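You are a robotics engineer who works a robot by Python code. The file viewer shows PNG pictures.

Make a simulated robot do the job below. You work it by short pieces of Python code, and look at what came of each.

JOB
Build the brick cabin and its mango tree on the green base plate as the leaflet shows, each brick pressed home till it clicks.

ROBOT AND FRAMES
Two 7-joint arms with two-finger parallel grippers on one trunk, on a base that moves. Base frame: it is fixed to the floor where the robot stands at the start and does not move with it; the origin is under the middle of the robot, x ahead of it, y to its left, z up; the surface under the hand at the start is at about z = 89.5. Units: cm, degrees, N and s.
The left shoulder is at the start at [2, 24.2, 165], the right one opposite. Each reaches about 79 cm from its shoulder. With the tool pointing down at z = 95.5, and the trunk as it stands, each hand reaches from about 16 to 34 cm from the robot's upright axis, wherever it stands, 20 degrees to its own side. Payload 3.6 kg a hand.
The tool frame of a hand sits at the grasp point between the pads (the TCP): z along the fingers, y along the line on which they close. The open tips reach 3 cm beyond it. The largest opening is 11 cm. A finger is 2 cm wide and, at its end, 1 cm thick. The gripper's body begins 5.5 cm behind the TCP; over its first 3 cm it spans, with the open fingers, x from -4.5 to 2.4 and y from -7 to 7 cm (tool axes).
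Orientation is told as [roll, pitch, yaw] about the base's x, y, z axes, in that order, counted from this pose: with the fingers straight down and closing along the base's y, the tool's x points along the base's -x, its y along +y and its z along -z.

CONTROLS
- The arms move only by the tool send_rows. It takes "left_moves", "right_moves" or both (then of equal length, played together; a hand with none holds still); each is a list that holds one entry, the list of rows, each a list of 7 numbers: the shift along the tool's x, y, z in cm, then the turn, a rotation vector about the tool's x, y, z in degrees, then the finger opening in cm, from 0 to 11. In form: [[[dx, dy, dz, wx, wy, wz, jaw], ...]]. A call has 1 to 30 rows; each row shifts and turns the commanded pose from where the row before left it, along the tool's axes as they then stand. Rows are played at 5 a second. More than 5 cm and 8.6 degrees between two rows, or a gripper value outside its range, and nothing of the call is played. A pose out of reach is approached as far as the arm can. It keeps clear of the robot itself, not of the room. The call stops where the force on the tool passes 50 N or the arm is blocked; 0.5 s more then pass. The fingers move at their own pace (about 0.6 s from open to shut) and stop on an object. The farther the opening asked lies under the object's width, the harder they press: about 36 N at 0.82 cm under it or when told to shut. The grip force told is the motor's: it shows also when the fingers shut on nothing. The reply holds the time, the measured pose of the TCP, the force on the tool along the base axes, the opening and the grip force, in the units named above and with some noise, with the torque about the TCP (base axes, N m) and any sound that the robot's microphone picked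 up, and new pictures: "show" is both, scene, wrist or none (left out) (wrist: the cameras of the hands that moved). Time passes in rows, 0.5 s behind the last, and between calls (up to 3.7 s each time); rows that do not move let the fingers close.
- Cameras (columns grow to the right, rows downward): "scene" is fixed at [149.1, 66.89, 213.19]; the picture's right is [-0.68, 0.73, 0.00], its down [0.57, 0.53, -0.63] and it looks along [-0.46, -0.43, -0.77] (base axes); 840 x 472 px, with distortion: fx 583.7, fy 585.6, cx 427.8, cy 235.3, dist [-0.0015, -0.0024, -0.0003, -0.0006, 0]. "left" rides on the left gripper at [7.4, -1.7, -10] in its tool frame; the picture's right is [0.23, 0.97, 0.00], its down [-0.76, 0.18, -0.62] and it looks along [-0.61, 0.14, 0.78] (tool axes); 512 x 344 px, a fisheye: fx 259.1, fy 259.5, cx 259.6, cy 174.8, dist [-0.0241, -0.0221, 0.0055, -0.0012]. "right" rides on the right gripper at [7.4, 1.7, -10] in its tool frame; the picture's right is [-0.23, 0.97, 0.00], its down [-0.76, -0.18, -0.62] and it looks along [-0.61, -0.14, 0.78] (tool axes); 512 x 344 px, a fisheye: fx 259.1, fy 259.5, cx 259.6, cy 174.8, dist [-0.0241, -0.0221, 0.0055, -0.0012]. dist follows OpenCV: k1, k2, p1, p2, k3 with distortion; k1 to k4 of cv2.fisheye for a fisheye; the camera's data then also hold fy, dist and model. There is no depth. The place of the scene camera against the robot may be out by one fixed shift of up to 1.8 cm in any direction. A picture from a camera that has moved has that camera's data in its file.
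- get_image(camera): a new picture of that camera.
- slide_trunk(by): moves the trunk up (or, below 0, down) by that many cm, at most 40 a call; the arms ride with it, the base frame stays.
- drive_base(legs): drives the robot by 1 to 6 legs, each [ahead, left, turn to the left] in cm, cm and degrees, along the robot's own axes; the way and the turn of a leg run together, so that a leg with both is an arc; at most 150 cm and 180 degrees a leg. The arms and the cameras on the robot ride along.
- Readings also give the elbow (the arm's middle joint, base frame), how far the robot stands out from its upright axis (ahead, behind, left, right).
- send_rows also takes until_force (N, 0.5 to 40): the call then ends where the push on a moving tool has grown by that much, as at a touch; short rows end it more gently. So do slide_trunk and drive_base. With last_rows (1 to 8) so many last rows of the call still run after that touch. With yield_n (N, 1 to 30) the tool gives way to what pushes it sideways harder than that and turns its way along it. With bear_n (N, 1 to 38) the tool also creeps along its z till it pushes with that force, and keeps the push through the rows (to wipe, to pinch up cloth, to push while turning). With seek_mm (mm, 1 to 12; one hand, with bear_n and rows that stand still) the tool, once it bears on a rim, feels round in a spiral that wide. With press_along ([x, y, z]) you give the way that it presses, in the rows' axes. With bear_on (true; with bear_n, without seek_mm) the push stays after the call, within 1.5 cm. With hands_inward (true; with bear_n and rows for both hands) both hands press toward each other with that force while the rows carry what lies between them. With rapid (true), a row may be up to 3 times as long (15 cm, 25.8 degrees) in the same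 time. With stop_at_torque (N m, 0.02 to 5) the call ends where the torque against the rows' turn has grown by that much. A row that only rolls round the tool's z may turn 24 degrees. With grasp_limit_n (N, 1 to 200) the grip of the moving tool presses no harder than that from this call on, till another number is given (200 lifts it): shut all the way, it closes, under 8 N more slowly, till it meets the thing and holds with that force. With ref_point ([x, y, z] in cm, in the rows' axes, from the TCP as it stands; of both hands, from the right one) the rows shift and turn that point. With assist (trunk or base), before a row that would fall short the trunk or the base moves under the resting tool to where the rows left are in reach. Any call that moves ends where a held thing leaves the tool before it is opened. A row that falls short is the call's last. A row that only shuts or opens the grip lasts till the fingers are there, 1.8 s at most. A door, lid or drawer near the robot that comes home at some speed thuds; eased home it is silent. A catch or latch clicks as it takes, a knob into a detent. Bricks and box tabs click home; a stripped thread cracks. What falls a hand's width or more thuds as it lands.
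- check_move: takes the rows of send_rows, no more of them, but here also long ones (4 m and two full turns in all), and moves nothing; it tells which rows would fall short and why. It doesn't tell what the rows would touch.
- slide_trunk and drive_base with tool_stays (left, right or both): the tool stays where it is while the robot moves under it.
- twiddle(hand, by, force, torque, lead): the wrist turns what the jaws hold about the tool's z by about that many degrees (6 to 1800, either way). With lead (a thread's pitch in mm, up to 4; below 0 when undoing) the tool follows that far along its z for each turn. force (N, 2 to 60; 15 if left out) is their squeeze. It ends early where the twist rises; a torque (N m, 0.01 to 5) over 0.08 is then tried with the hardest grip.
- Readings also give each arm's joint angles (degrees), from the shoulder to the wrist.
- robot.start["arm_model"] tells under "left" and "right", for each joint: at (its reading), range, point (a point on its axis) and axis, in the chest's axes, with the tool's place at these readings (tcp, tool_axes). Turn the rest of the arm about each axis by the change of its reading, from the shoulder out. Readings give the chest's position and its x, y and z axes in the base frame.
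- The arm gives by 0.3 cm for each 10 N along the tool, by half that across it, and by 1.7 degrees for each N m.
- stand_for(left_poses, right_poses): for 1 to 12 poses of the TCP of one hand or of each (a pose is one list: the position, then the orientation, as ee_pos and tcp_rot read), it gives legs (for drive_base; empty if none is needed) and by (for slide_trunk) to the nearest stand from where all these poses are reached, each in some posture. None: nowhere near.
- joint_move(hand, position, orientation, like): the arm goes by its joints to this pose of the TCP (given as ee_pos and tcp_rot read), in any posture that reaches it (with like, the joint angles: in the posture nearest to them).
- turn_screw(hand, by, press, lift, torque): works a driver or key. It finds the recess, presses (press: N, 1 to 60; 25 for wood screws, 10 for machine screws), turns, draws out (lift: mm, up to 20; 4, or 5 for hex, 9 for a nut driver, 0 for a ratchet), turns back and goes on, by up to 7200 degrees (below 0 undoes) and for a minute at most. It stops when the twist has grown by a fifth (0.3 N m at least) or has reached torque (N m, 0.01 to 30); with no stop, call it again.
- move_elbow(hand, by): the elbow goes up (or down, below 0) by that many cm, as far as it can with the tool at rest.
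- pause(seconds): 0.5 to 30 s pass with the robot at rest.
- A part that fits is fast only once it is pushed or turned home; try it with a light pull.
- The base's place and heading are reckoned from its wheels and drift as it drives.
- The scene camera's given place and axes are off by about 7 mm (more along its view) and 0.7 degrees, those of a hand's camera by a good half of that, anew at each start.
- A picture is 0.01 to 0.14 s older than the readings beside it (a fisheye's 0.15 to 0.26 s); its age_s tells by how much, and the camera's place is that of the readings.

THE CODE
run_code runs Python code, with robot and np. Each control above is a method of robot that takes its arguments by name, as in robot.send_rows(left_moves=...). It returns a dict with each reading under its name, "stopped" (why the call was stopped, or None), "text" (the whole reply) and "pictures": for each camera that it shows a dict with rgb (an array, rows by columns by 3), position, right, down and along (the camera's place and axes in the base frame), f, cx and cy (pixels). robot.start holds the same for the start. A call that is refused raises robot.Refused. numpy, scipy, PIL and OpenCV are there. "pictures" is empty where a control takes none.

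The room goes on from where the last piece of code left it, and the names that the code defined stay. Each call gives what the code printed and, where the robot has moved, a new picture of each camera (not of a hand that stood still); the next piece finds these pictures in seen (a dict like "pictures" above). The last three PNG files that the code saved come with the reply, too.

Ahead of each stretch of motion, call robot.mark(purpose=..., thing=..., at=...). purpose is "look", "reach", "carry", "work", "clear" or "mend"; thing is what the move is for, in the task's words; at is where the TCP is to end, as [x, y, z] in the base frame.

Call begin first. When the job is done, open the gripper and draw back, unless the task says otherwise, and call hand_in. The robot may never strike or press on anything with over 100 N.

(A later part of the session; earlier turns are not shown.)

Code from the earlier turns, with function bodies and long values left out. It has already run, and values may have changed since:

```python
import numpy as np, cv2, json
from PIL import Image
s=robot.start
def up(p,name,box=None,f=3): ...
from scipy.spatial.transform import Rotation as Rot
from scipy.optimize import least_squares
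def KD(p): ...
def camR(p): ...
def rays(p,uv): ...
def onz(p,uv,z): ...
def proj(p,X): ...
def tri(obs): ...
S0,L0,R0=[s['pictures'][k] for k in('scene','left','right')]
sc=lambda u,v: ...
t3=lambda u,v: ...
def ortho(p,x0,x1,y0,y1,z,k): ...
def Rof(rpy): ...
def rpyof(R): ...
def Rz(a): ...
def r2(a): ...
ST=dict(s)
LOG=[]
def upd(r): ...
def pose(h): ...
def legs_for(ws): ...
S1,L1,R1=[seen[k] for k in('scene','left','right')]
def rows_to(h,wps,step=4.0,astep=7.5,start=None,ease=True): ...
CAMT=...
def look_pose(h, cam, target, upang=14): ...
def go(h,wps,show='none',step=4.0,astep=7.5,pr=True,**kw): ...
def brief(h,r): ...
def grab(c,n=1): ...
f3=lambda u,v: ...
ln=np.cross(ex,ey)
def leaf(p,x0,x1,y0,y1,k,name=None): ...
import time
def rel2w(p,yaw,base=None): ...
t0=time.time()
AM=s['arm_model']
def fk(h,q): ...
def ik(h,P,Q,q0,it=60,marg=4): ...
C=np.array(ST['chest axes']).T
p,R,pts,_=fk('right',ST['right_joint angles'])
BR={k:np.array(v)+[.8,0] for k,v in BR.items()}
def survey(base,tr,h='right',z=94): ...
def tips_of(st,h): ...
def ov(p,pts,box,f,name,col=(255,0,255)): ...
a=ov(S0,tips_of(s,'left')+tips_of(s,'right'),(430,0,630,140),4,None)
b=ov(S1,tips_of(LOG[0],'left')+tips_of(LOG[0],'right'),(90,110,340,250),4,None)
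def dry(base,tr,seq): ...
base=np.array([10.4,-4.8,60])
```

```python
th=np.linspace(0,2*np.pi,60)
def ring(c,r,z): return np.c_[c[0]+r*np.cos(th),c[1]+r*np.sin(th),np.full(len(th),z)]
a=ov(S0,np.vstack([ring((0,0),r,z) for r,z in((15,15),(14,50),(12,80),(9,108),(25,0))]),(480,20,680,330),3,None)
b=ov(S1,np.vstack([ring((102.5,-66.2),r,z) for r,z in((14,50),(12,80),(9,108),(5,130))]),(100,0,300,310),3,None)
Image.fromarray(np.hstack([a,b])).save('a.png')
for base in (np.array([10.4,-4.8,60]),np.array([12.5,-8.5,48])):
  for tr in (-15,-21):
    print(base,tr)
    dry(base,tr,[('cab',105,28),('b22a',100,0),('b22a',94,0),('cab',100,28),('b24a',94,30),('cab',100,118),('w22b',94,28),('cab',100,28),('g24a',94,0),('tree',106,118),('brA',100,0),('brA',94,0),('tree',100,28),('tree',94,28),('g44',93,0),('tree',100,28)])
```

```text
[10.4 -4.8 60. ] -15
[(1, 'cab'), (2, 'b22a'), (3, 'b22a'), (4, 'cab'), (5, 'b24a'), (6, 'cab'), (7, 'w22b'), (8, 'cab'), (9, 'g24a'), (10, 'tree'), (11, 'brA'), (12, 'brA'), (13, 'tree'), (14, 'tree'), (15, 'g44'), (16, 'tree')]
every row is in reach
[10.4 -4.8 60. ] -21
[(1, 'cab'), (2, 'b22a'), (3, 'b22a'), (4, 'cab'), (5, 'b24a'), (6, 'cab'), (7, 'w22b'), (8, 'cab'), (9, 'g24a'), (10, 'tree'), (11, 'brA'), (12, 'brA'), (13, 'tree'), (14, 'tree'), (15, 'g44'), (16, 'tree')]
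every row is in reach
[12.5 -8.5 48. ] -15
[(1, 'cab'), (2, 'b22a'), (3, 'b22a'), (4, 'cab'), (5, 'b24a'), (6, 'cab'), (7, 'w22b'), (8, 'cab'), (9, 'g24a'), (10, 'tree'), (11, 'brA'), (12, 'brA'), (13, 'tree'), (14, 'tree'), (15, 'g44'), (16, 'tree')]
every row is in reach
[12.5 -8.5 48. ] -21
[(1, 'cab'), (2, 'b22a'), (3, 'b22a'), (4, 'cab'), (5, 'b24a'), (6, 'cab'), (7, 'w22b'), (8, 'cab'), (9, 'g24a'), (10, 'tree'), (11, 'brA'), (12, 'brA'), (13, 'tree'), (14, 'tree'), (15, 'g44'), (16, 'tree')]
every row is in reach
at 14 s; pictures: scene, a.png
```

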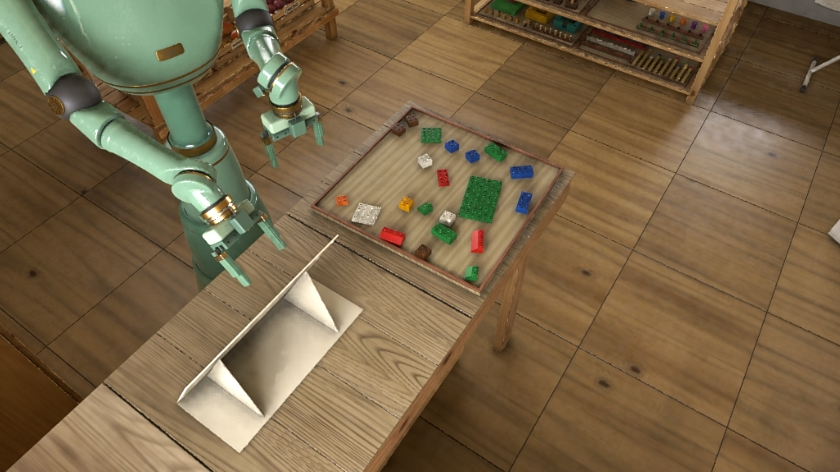

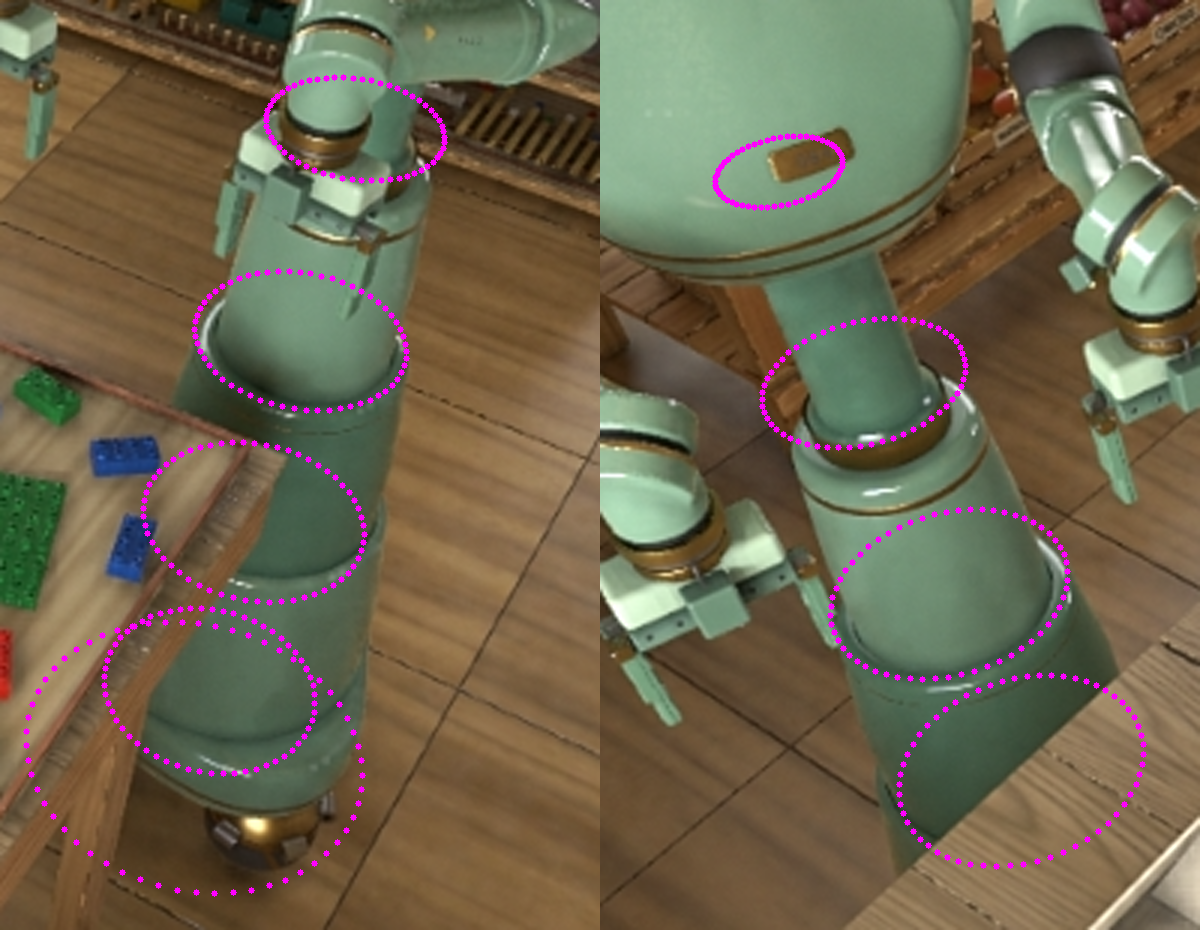

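```python
import io,contextlib
def dryq(base,tr,seq):
    f=io.StringIO()
    with contextlib.redirect_stdout(f): dry(base,tr,seq)
    return f.getvalue().split('\n')[1][:170]
near=[('cab',105,28),('b22a',100,0),('b22a',94,0),('cab',100,28),('b24a',94,30),('cab',100,118),('w22b',94,28),('cab',100,28),('g24a',100,0),('g24a',94,0),('tree',106,118),('brA',100,0),('brA',94,0),('tree',100,28),('tree',94,28),('g44',93,0),('tree',100,28)]
far=[('cab',105,28),('gs2',100,28),('gs2',94,28),('tree',106,28),('org',100,0),('org',93.3,0),('tree',106,28),('brC',94,10),('tree',100,28),('rs2',94,30),('cab',102,28),('w44',93.3,30),('cab',102,28)]
for base in (np.array([11.4,-2,53]),np.array([11.2,-1,60])):
  for tr in (-24,-26,-28):
    print(base,tr,'|',dryq(base,tr,near),'|',dryq(base,tr,far))
```

```text
[11.4 -2.  53. ] -24 | right hand would fall short: row 9 (row 9: joint 4 at its end (1 is at the shoulder); short by 0.8 cm and 1.0 degrees; another posture of the arm reaches the last pose; w | right hand would fall short: row 3 (row 3: the arm is stretched; short by 4.1 cm and 0.0 degrees; another posture of the arm reaches the last pose; with assist the robot 
[11.4 -2.  53. ] -26 | right hand would fall short: row 2, 9 (row 2: joint 4 at its end (1 is at the shoulder); short by 7.1 cm and 10.0 degrees; another posture of the arm reaches the last pos | right hand would fall short: row 3 (row 3: the arm is stretched; short by 2.1 cm and 0.0 degrees; another posture of the arm reaches the last pose; with assist the robot 
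[11.4 -2.  53. ] -28 | right hand would fall short: row 2, 3, 9, 10 (row 2: joint 4 at its end (1 is at the shoulder); short by 13.3 cm and 18.0 degrees; another posture of the arm reaches the  | every row is in reach
[11.2 -1.  60. ] -24 | right hand would fall short: row 9 (row 9: joint 4 at its end (1 is at the shoulder); short by 4.0 cm and 7.0 degrees; another posture of the arm reaches the last pose; w | every row is in reach
[11.2 -1.  60. ] -26 | right hand would fall short: row 2, 9, 10 (row 2: joint 4 at its end (1 is at the shoulder); short by 15.2 cm and 21.0 degrees; another posture of the arm reaches the las | every row is in reach
[11.2 -1.  60. ] -28 | right hand would fall short: row 2, 3, 9, 10, 11 (row 2: joint 4 at its end (1 is at the shoulder); short by 18.7 cm and 25.0 degrees; another posture of the arm reaches  | every row is in reach
at 14 s; pictures: scene
```

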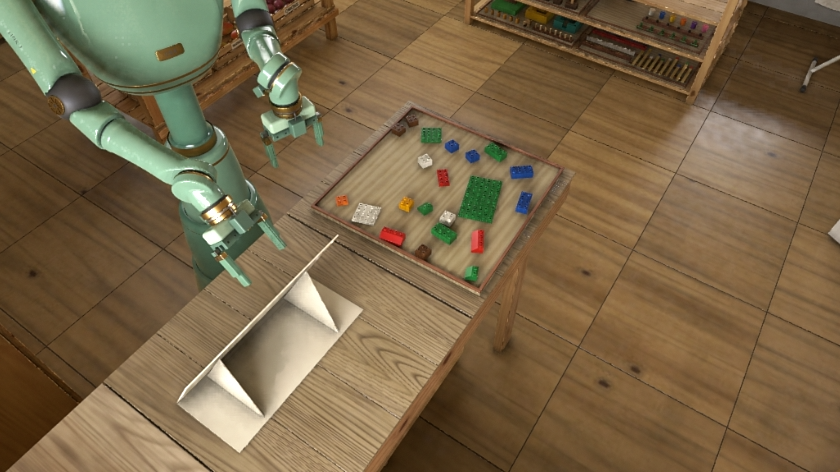

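```python
STAND=np.array([11.2,-1.5,59.])
rel=r2(-STAND[2])@(np.array([48,-12.])-STAND[:2]); w=rel2w([rel[0],rel[1],127],20-STAND[2]); print(rel,w)
p0,Q0=pose('right')
wps=[(p0+8*ln+[2,-2,0],Rof([-6,-28,100]),11),(w[:3],Rof(w[3:]),11)]
rows=rows_to('right',wps,4.5,8); print(len(rows),robot.check_move(right_moves=[rows])['text'])
```

```text
[  9.95 -36.95] [139.10923687768565, -58.59163940580552, 127.0, 0.0, 0.0, 42.599999999999994]
14 right hand would fall short: row 14 (row 14: joint 4 at its end (1 is at the shoulder); short by 2.3 cm and 3.0 degrees; the last pose is in reach with the trunk moved by -40.0 cm; with assist the robot looks for a place from which the rows are in reach)
at 14 s; pictures: scene
```

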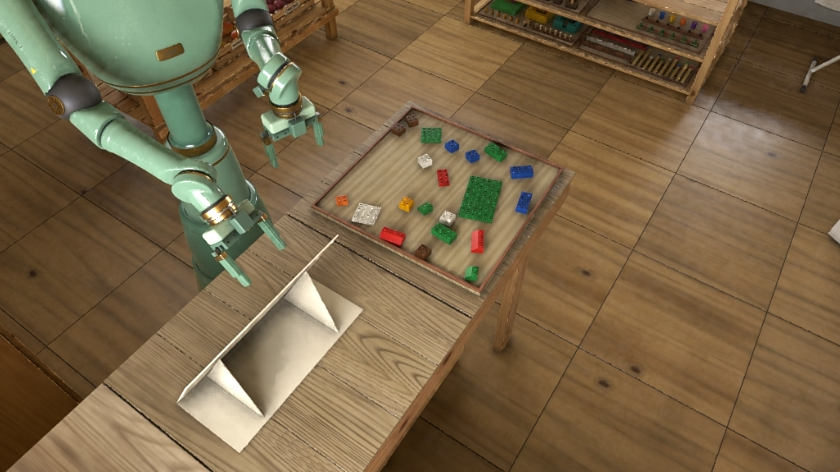

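```python
rel=r2(-STAND[2])@(np.array([54,-7.])-STAND[:2]); w=rel2w([rel[0],rel[1],125.5],22-STAND[2]); print(rel,w)
wps=[(p0+8*ln+[3,-2,0],Rof([-6,-28,98]),11),(w[:3],Rof(w[3:]),11)]
rows=rows_to('right',wps,4.5,8); t=robot.check_move(right_moves=[rows])['text']; print(t)
if t.startswith('every'):
    robot.mark(purpose='reach',thing='the white 2x2 brick for step 2',at=[47,-7,125.5])
    r=go('right',wps,step=4.5,astep=8)
    b=ST['robot x, y, heading']; keep=list(b)
    ST['robot x, y, heading']=[102.5,-66.2,81.3]
    lg=legs_for([(42,-80,72),(0,-52,63),(2.5,-3,59)]); ST['robot x, y, heading']=keep; print(lg)
    r=upd(robot.drive_base(legs=lg)); print(r['text'])
```

```text
[ 17.33 -39.52] [142.7270215670645, -51.6698163842818, 125.5, 0.0, 0.0, 44.599999999999994]
every row is in reach
t 17.1 pos [142.23, -51.78, 125.65] rot [-0.3, -0.1, 44.5] F [0.0, -0.5, 0.7] M [0.0, -0.02, 0.0] gap 11.0 grip 0.1 elb [124.49, -72.01, 134.58] stop None {"right joints allow a turn about the tool's z of": [10.0, -260.0]}
[[-27.426574865058214, 55.73991788166899, -9.299999999999997], [9.806001032808574, 49.56902186427113, -9.0], [44.077340305576755, 21.573502967190382, -4.0]]
clock: 29.4
left_ee_pos: [13.22, 38.48, 120.81]
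left_tcp_rot: [0.0, 0.1, 59.1]
left_force: [0.0, -0.1, -0.3]
left_moment: [0.0, -0.02, -0.03]
left_finger_gap: 11.01
left_grip_force: 0.0
left_joint angles: [11.7, -3.7, -14.5, 92.9, 48.5, -133.2, 63.9]
left_elbow: [-6.87, 18.51, 134.81]
right_ee_pos: [48.08, -6.88, 125.58]
right_tcp_rot: [-0.4, 0.1, 22.3]
right_force: [-0.3, 0.2, 0.1]
right_moment: [0.02, 0.01, 0.02]
right_finger_gap: 11.0
right_grip_force: 0.1
right_joint angles: [-18.3, -2.2, 35.6, 132.5, 76.8, -156.5, 73.6]
right_elbow: [23.95, -19.2, 134.88]
trunk travel left (down, up): [-76.3, 0.0]
robot x, y, heading: [5.65, -1.84, 59.3]
stands out: [44.5, 30.1, 30.0, 45.1]
chest position: [5.57, -1.92, 165.06]
chest axes: [[0.5135, 0.8581, 0.0], [-0.8581, 0.5135, -0.0006], [-0.0006, 0.0003, 1.0]]
at 29 s; pictures: scene, right, left
```

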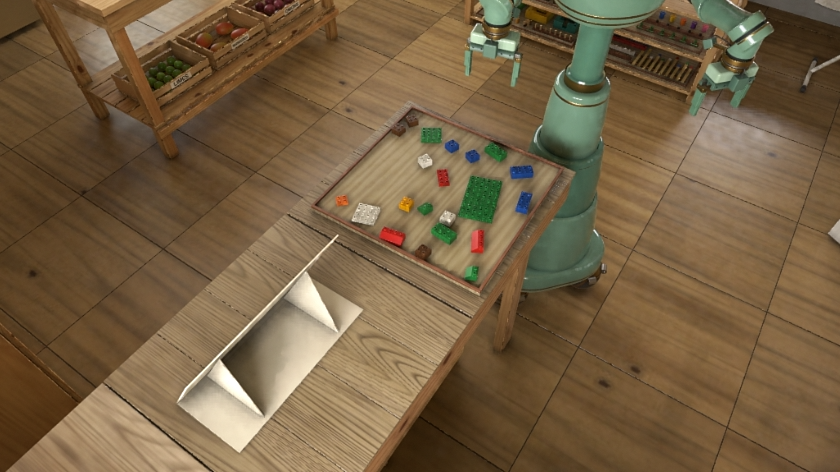

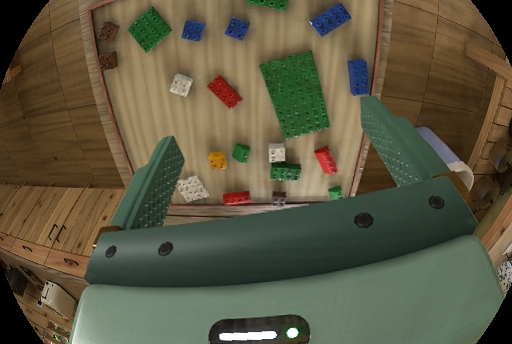

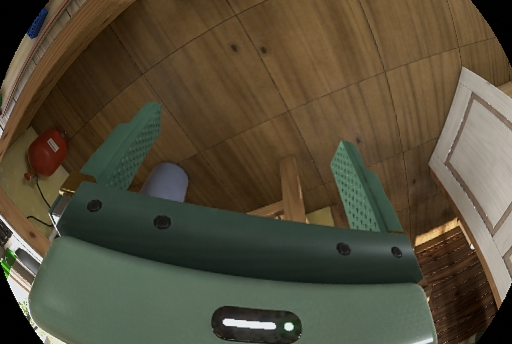

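```python
V1=grab('right',5)
def orth(p,x0,x1,y0,y1,z,k,name=None,grid=0,gam=.75):
    im=ortho(p,x0,x1,y0,y1,z,k); im=np.ascontiguousarray((255*(im/255.)**gam).astype(np.uint8))
    if grid:
        for x in np.arange(np.ceil(x0/grid)*grid,x1,grid):
            r_=int(round((x1-x)*k)); cv2.line(im,(0,r_),(10,r_),(255,255,0),1); cv2.putText(im,'%g'%x,(12,r_+4),0,.45,(255,255,0),1)
        for y in np.arange(np.ceil(y0/grid)*grid,y1,grid):
            c=int(round((y1-y)*k)); cv2.line(im,(c,0),(c,10),(255,255,0),1); cv2.putText(im,'%g'%y,(c-10,24),0,.45,(255,255,0),1)
    if name: Image.fromarray(im).save(name)
    return im
orth(V1,30,95,-45,25,91,20,'a.png',5);
orth(R0,20,75,-50,20,91,20,'b.png',5);
```

```text
at 29 s; pictures: a.png, b.png
```

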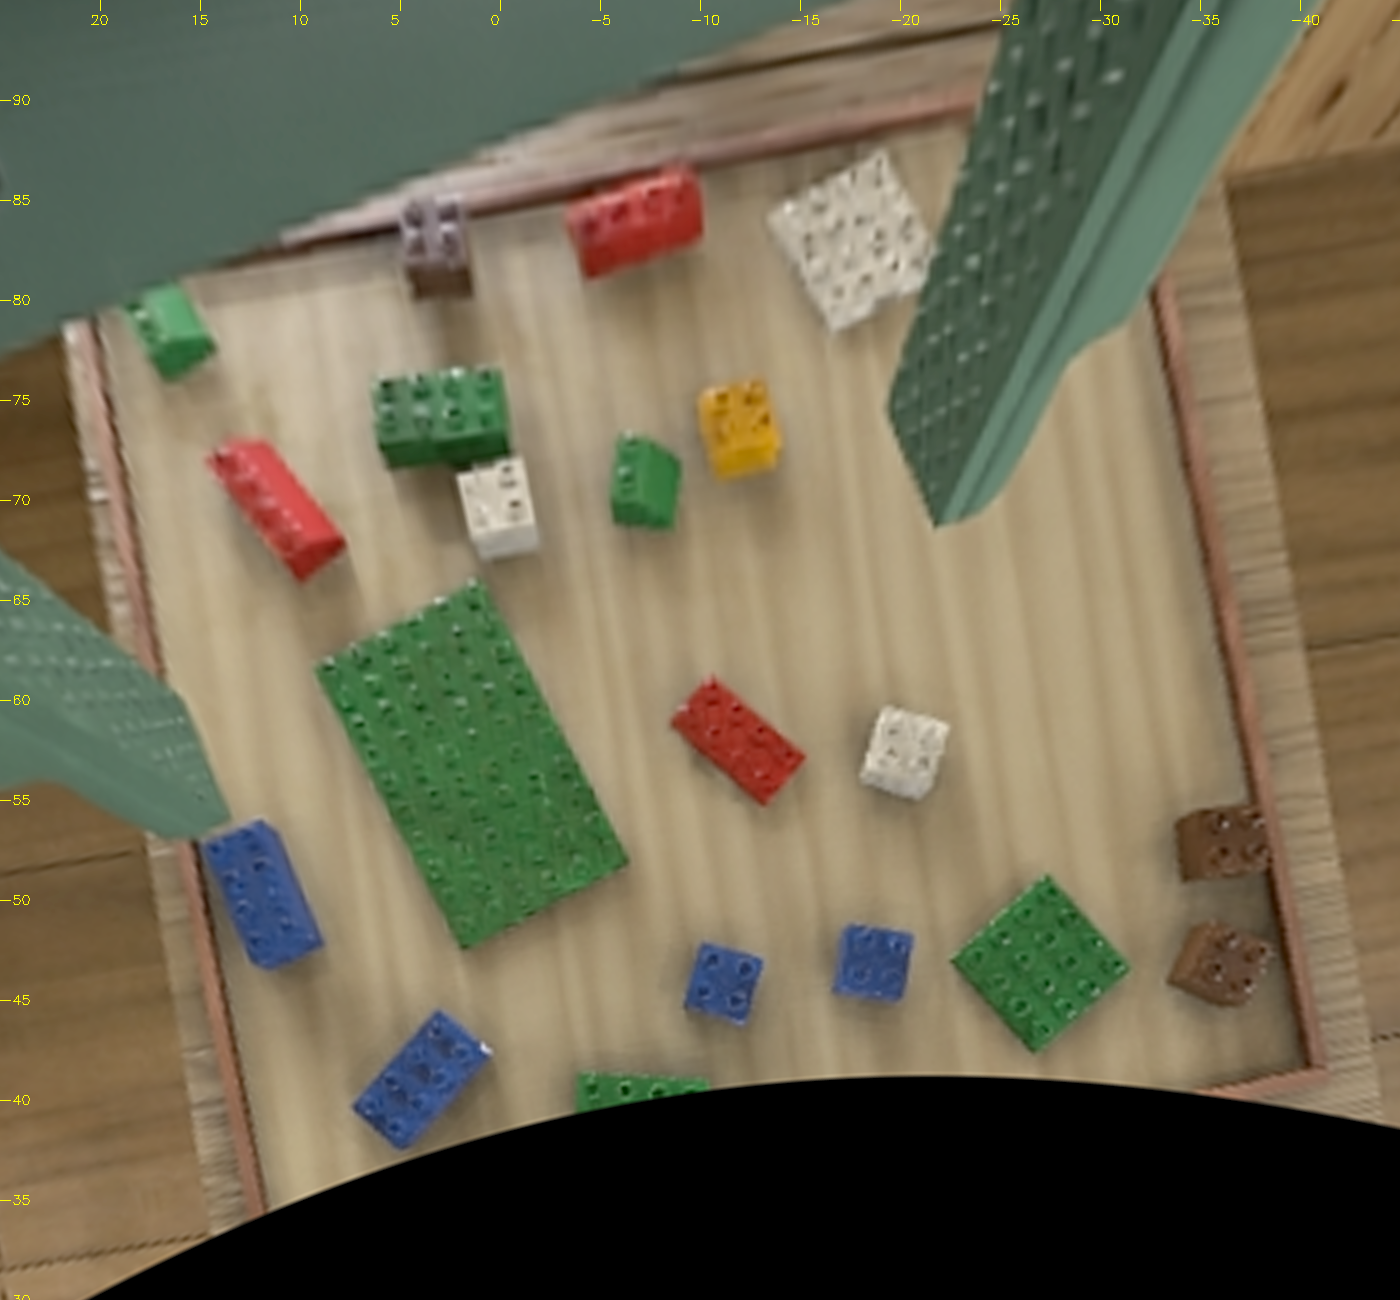

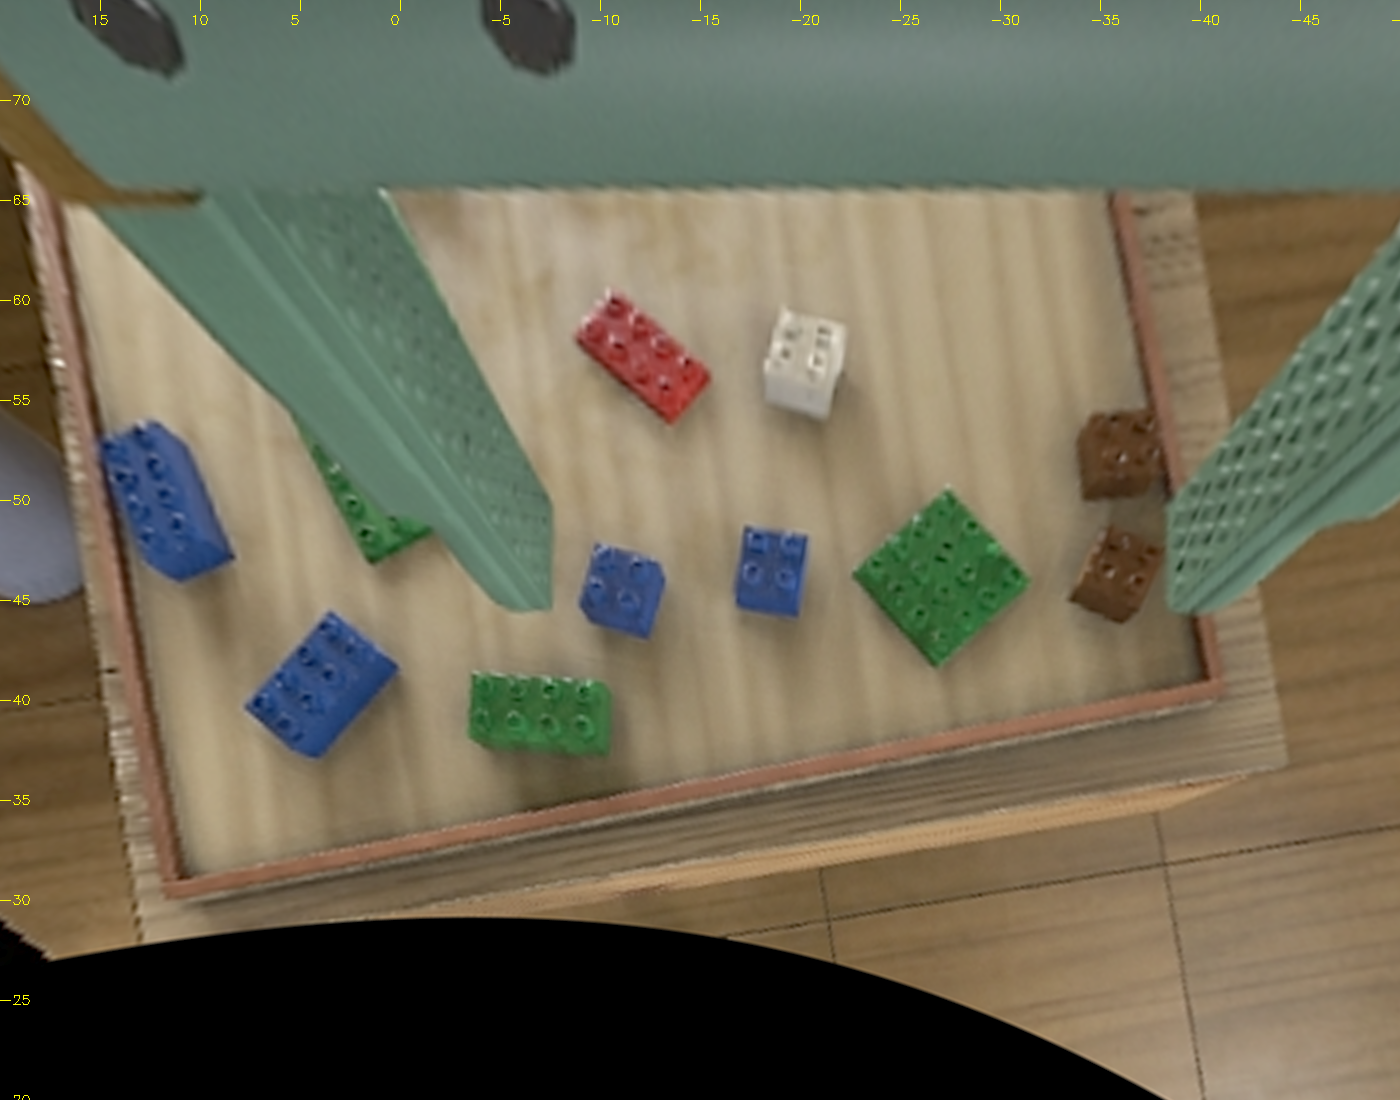

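```python
robot.mark(purpose='reach',thing='the white 2x2 brick for step 2',at=[54,-6,105])
lg=legs_for([(11.6,-0.6,59.3)]); print(lg)
r=upd(robot.drive_base(legs=lg)); print(r['stopped'],r['robot x, y, heading'],r['right_ee_pos'])
V2=grab('right',4)
if r['stopped'] is None:
    r=upd(robot.slide_trunk(by=-20)); print(r['text'])
V3=grab('right',5)
up(V3,'a.png',None,3)
```

```text
[[4.103947178354177, -4.483047797791005, 0.0]]
None [11.59, -1.29, 59.5] [54.27, -5.61, 125.41]
clock: 33.9
left_ee_pos: [19.23, 39.69, 100.82]
left_tcp_rot: [0.0, 0.0, 59.2]
left_force: [0.0, -0.5, 0.4]
left_moment: [-0.01, 0.0, 0.0]
left_finger_gap: 11.01
left_grip_force: 0.0
left_joint angles: [11.6, -3.9, -14.4, 94.0, 48.4, -133.6, 64.0]
left_elbow: [-0.98, 19.53, 115.01]
right_ee_pos: [53.75, -5.69, 105.63]
right_tcp_rot: [-0.4, -0.2, 22.4]
right_force: [0.4, 0.2, -0.6]
right_moment: [0.0, -0.01, 0.0]
right_finger_gap: 11.0
right_grip_force: 0.1
right_joint angles: [-36.7, 31.7, 19.9, 133.2, 79.4, -122.6, 87.8]
right_elbow: [41.17, -31.51, 122.59]
trunk travel left (down, up): [-56.3, 20.0]
robot x, y, heading: [11.55, -1.29, 59.5]
stands out: [44.4, 31.7, 29.9, 48.3]
chest position: [11.74, -0.48, 144.95]
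chest axes: [[0.512, 0.8589, -0.0123], [-0.8589, 0.5121, -0.0001], [0.0062, 0.0106, 0.9999]]
at 34 s; pictures: scene, right, left, a.png
```

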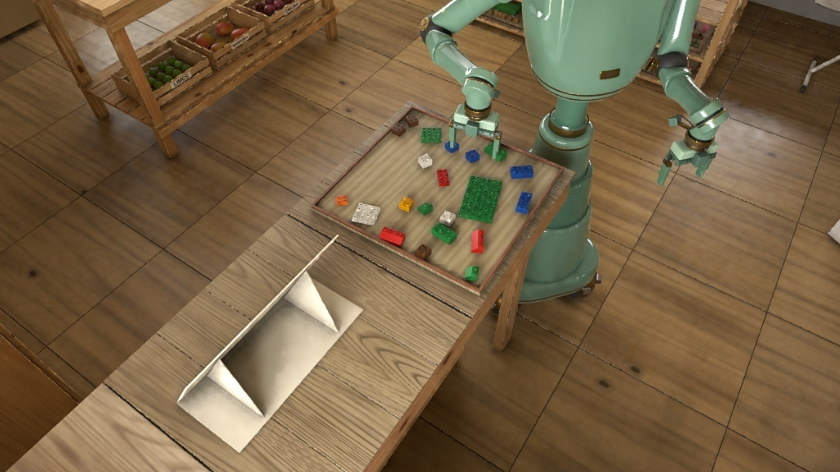

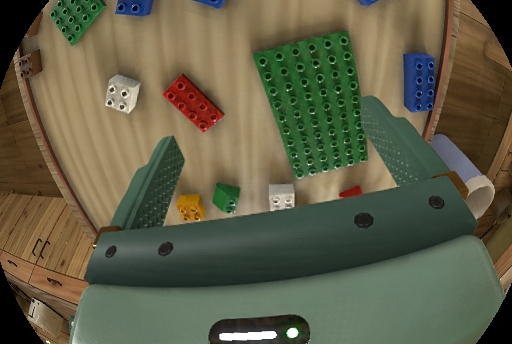

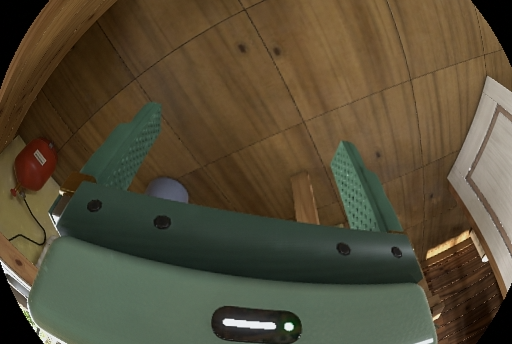

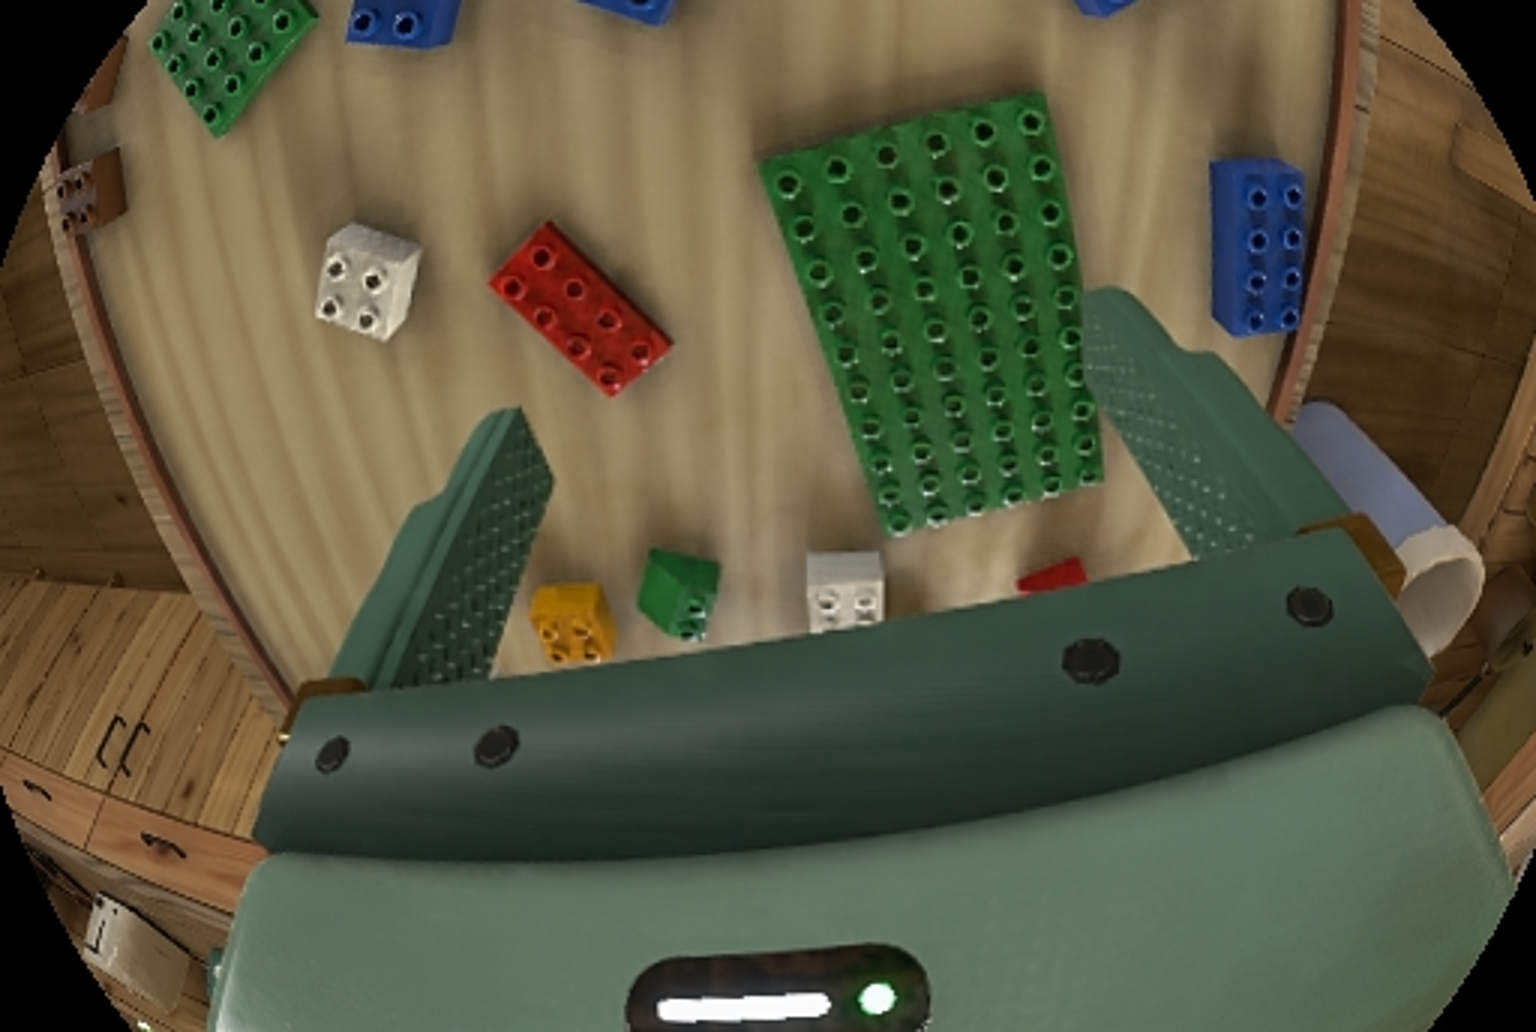

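```python
def grab(c='right',n=5):
    rs=[robot.get_image(camera=c) for i in range(n)]
    ps=[r['pictures'][c] for r in rs]
    p=dict(ps[-1]); p['rgb']=np.clip(np.mean([q['rgb'].astype(float) for q in ps],0)+.5,0,255).astype(np.uint8)
    for k in('position','right','down','along'): p[k]=np.mean([q[k] for q in ps],0)
    p['spread']=np.ptp([q['position'] for q in ps],axis=0); p['rs']=rs[-1]
    return p
V3=grab(); print(V3['spread'],V3['position'],V3['rs'].keys()); print(V3['rs']['text'])
def zoom(p,box,f,name=None,gam=.7):
    im=cv2.resize(p['rgb'][box[1]:box[3],box[0]:box[2]],None,fx=f,fy=f,interpolation=cv2.INTER_CUBIC)
    im=np.ascontiguousarray((255*(im/255.)**gam).astype(np.uint8))
    if name: Image.fromarray(im).save(name)
    return im
zoom(V3,(245,20,385,190),7,'a.png');zoom(V3,(95,60,235,145),10,'b.png');
```

```text
[0. 0. 0.] [ 46.47  -6.92 115.77] dict_keys(['stopped', 'text', 'taken', 'pictures'])
taken
at 34 s; pictures: a.png, b.png
```

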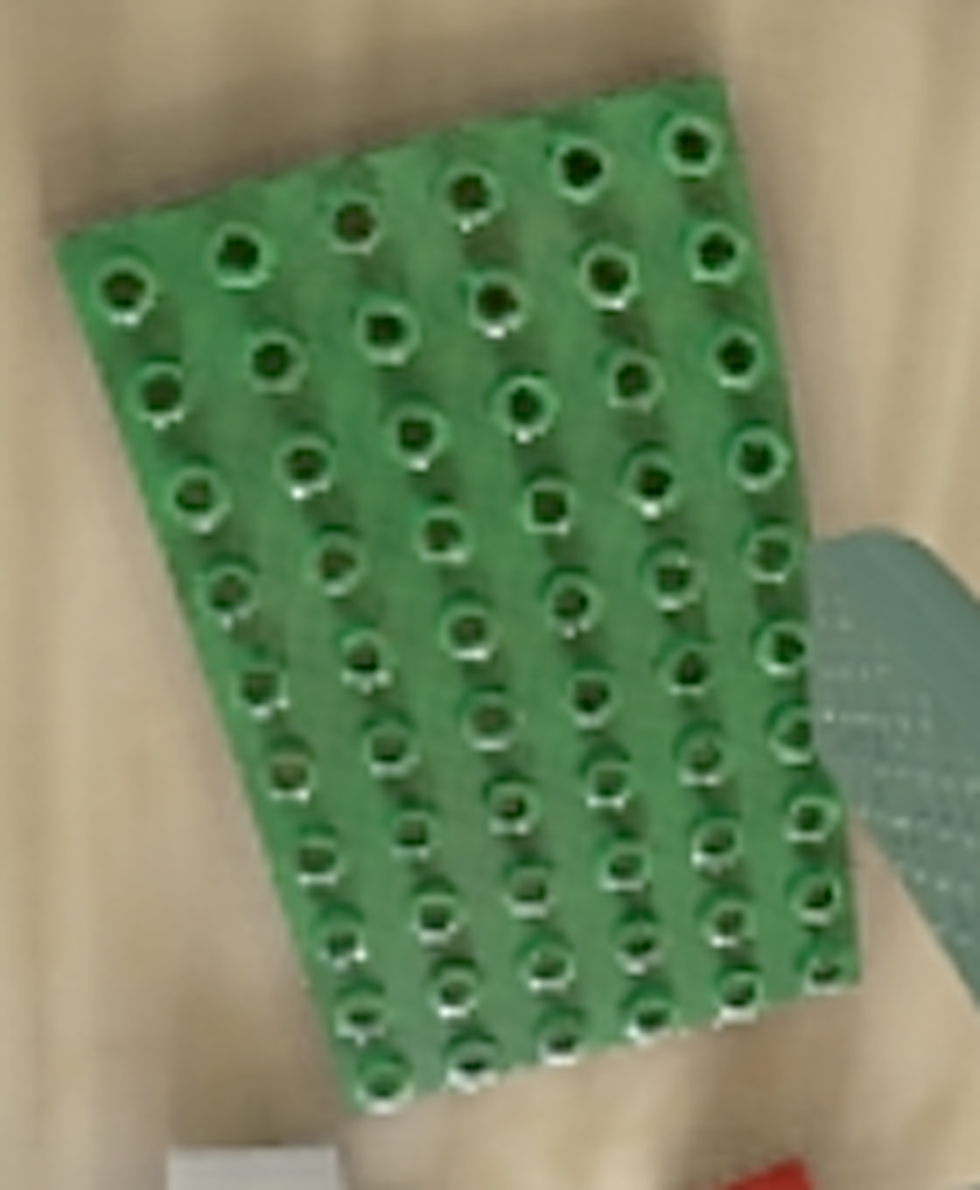

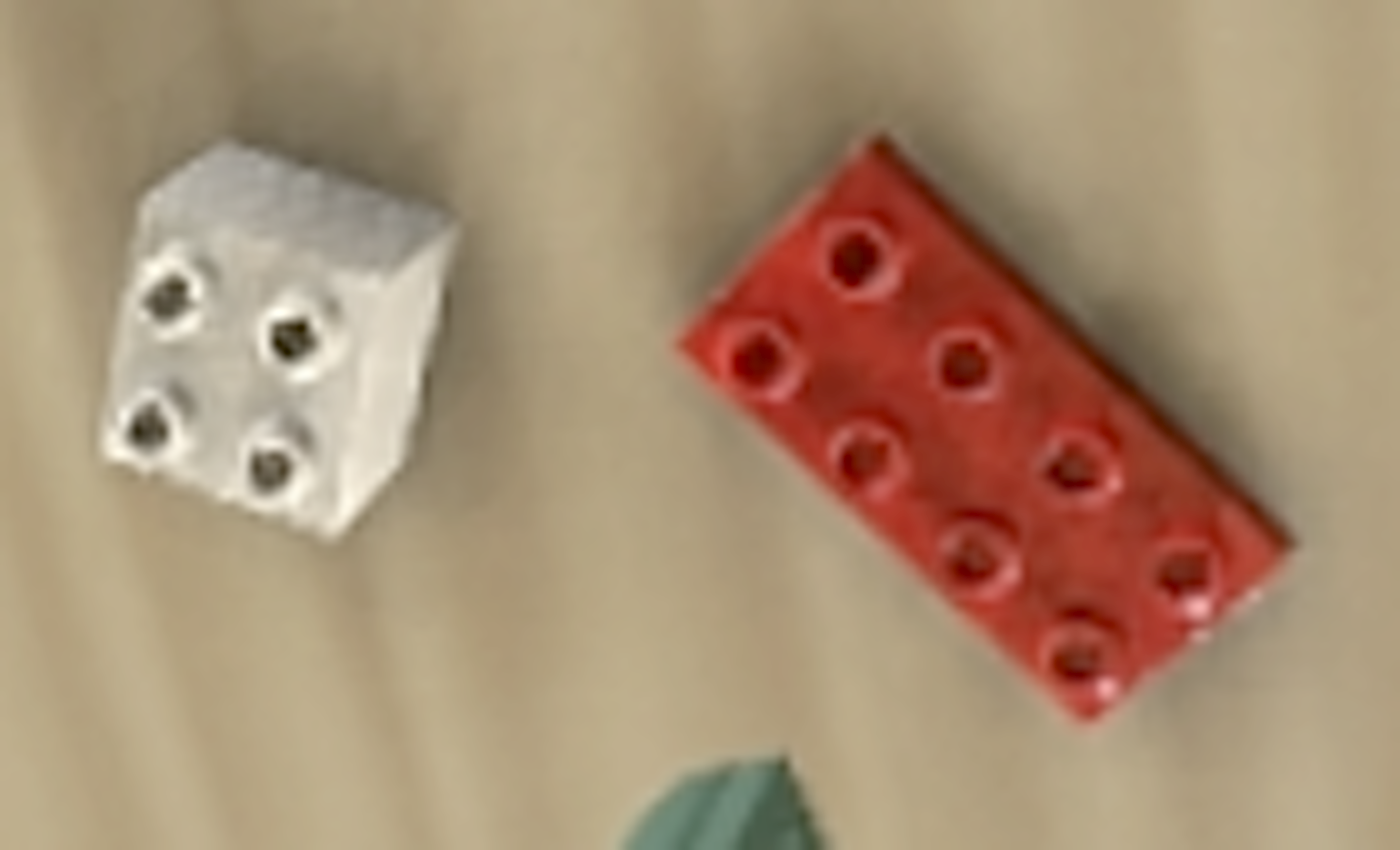

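```python
from scipy.ndimage import gaussian_filter, map_coordinates
from scipy.signal import fftconvolve
PITCH=1.6
CAL=np.zeros(6)   # camera shift (cm) and turn (deg) in the camera's own axes
def cal(p,c=None):
    c=CAL if c is None else c
    R=camR(p); q=dict(p); q['position']=np.array(p['position'])+R@c[:3]
    R2=R@cv2.Rodrigues(np.radians(c[3:6]))[0]; q['right'],q['down'],q['along']=R2.T; return q
def grid(nx,ny): return np.array([[(i-(nx-1)/2)*PITCH,(j-(ny-1)/2)*PITCH,0] for i in range(nx) for j in range(ny)])
def place(G,x): return G@Rz(x[3]).T+np.array(x[:3])
# mask of the hand's own body in the right picture
HM=np.zeros((344,512),np.uint8); cv2.fillPoly(HM,[np.array([[0,260],[92,228],[250,208],[440,170],[470,168],[512,200],[512,344],[0,344]])],1)
def toolpose(p,h='right'):
    u,_,vt=np.linalg.svd(CAMT[h][1]); R=camR(p)@(u@vt).T; return np.array(p['position'])-R@CAMT[h][0],R
def fmask(p,gap,grow=2):
    P,R=toolpose(p); q=cal(p); m=HM.copy()
    for sg in(-1,1):
        pts=[[a*w,sg*(gap/2+t),z] for a in(-1,1) for (z,w,ts) in((3,1.0,(0,1.0)),(-1,1.1,(0,1.4)),(-5.5,1.2,(0,1.6))) for t in ts]
        uv=proj(q,P+np.array(pts)@R.T); cv2.fillConvexPoly(m,cv2.convexHull(np.round(uv).astype(np.int32)),1)
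    return cv2.dilate(m,np.ones((2*grow+1,2*grow+1),np.uint8))
def lum(p):
    if 'lum' not in p: p['lum']=np.log(p['rgb'].astype(float).max(2)+6)
    return p['lum']
K_=30
yy,xx=np.mgrid[-15:16,-15:16]/K_; rr=np.hypot(xx,yy)
ker=((rr>.30)&(rr<.46)).astype(float); ker/=ker.sum(); d_=(rr<.22).astype(float); ker-=d_/d_.sum()
def respmap(p,c,R,hx,hy):
    nx,ny=int((hx+.5)*K_),int((hy+.5)*K_)
    A,B=np.meshgrid(np.arange(-nx,nx+1)/K_,np.arange(-ny,ny+1)/K_,indexing='ij')
    uv=proj(cal(p),c+np.c_[A.ravel(),B.ravel(),np.zeros(A.size)]@R.T)
    im=map_coordinates(lum(p),[uv[:,1],uv[:,0]],order=1,mode='nearest').reshape(A.shape)
    return fftconvolve(im,ker,'valid')
def detect(p,X,sr=.3,mask=None,R=np.eye(3),thr=.12):
    out=[];q=cal(p); lum(p)
    for i,c in enumerate(X):
        u=proj(q,c)[0]
        if not(5<u[0]<506 and 5<u[1]<338): continue
        if mask is not None and mask[int(u[1])-3:int(u[1])+4,int(u[0])-3:int(u[0])+4].any(): continue
        m=respmap(p,c,R,sr,sr); a,b=np.unravel_index(m.argmax(),m.shape)
        if a in(0,m.shape[0]-1) or b in(0,m.shape[1]-1) or m[a,b]<thr: continue
        w=np.clip(m-.7*m[a,b],0,None); A,B=np.indices(m.shape); w[np.hypot(A-a,B-b)>7]=0
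        d=np.array([(w*A).sum()/w.sum()-(m.shape[0]-1)/2,(w*B).sum()/w.sum()-(m.shape[1]-1)/2,0])/K_
        out.append((i,proj(q,c+R@d)[0],m[a,b]))
    return out
def coarse(p,G,x,sr=1.0,da=8):
    ext=np.abs(G).max(0)+sr+.6; m=respmap(p,np.array(x[:3]),Rz(x[3]),ext[0],ext[1]); c=(np.array(m.shape)-1)/2
    n=int(sr*K_); best=(-9,)
    for a in np.arange(-da,da+.1,1.):
        g=np.round((G@Rz(a).T)[:,:2]*K_+c).astype(int)
        try: S=sum(m[i-n:i+n+1,j-n:j+n+1] for i,j in g)/len(g)
        except ValueError: continue
        i,j=np.unravel_index(S.argmax(),S.shape)
        if S[i,j]>best[0]: best=(S[i,j],a,(i-n)/K_,(j-n)/K_)
    return np.r_[np.array(x[:3])+Rz(x[3])@[best[2],best[3],0],x[3]+best[1]]
def fit(p,G,x,free=(0,1,3),mask=None,sr=.3,it=2):
    x=np.array(x,float); q=cal(p); free=list(free)
    for k in range(it):
        D=detect(p,place(G,x),sr,mask); I=[d[0] for d in D]; U=np.array([d[1] for d in D])
        def f(v): y=x.copy(); y[free]=v; return (proj(q,place(G[I],y))-U).ravel()
        o=least_squares(f,x[free],loss='soft_l1',f_scale=.4); x[free]=o.x
    return x,I,U,float(np.sqrt(np.mean(o.fun**2)))
GP=grid(10,6)
c4=onz(V3,[(245+123/7,20+291/7),(245+690/7,20+147/7),(245+383/7,20+1080/7),(245+822/7,20+972/7)],91); print(c4,np.linalg.norm(c4[0]-c4[1]),np.linalg.norm(c4[0]-c4[2]))
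x0=np.r_[c4.mean(0),27]
m3=fmask(V3,11)
x,I,U,e=fit(V3,GP,x0,(0,1,2,3),m3,.4,3); print(x,len(I),e)
def f6(v): return (proj(V3,GP[I]@Rot.from_euler('xyz',v[3:],degrees=True).as_matrix().T+v[:3])-U).ravel()
o=least_squares(f6,np.r_[x[:3],0,0,x[3]],loss='soft_l1',f_scale=.4); print(o.x,np.sqrt(np.mean(o.fun**2)))
PL=x
im=V3['rgb'].copy(); im[m3>0]//=2
for u in U: cv2.circle(im,tuple(np.round(u).astype(int)),1,(255,0,255),-1)
up(im,'a.png',None,2.5)
print(toolpose(V3)[0],rpyof(toolpose(V3)[1]),ST['right_ee_pos'])
```

```text
[[52.34 -5.81 91.  ]
 [48.49  1.45 91.  ]
 [65.16  1.02 91.  ]
 [61.47  8.26 91.  ]] 8.211125316285774 14.53041789895429
[56.62  1.02 91.58 27.85] 55 0.13362344313581473
[56.6   1.01 91.63 -0.11  0.38 27.87] 0.11823076586485658
[ 53.98  -5.71 105.78] [-0.32 -0.01 22.51] [53.75, -5.69, 105.63]
at 34 s; pictures: a.png
```

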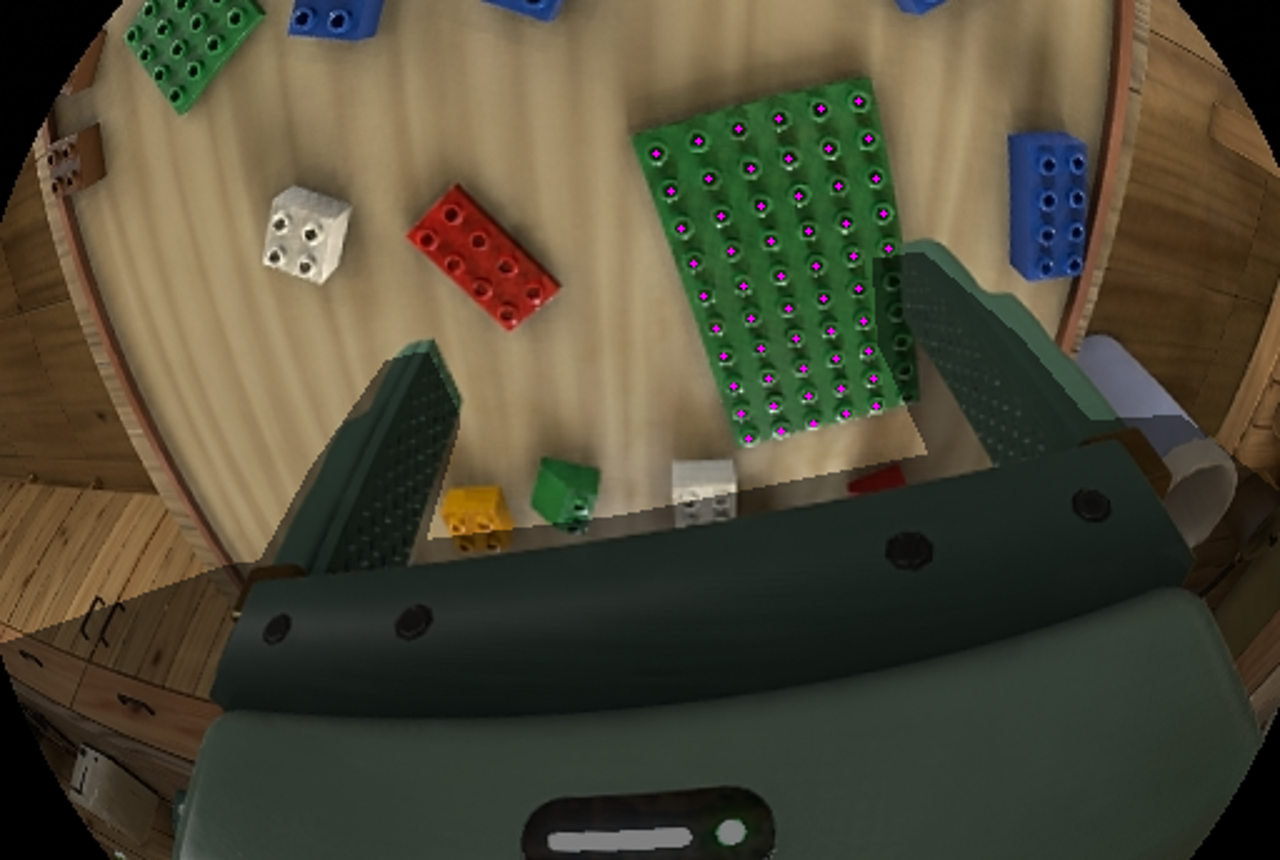

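```python
m2=fmask(V2,11)
x2=coarse(V2,GP,PL,.7,2); x2,I2,U2,e=fit(V2,GP,x2,(0,1,2,3),m2,.4,3); print('V2 plate',x2,len(I2),e,V2['position'],toolpose(V2)[0])
G22,G24,G44=grid(2,2),grid(4,2),grid(4,4)
for nm,G,x0 in (('w22a',G22,[56.8,-19.7,92.9,-15]),('rp',G24,[57.6,-11.5,91.5,48]),('b24b',G24,[49.5,11.5,92.9,27])):
    x=coarse(V3,G,x0,1.0,12); x,I_,U_,e=fit(V3,G,x,(0,1,2,3),m3,.4,3)
    y=coarse(V2,G,x,.6,3); y,J_,W_,e2=fit(V2,G,y,(0,1,3),m2,.4,2)
    print(nm,x,len(I_),e,'| V2',y,len(J_),e2)
Pt,Rt=toolpose(V3)
pts=Pt+np.array([[a,b,z] for a in(-1,1) for b in(-6.5,-5.5,5.5,6.5) for z in(3,0)])@Rt.T
a=ov(V3,pts,(120,120,200,200),9,None); b=ov(V3,pts,(345,85,425,165),9,None); Image.fromarray(np.hstack([a,b])).save('a.png')
```

```text
V2 plate [57.01  1.01 91.51 27.96] 35 0.29876123275229466 [ 46.84  -6.74 135.55] [ 54.32  -5.53 125.54]
w22a [ 56.96 -20.5   92.88 -15.43] 4 0.0396575482410221 | V2 [ 57.36 -20.46  92.88 -13.5 ] 3 0.1766645275313134
rp [ 57.82 -12.32  91.66  48.76] 8 0.13682979152533775 | V2 [ 58.19 -12.29  91.66  48.52] 2 0.058851839808150584
b24b [49.92 11.11 92.93 22.96] 8 0.08437972859721438 | V2 [50.35 11.08 92.93 23.11] 8 0.20494150315526632
at 34 s; pictures: a.png
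```

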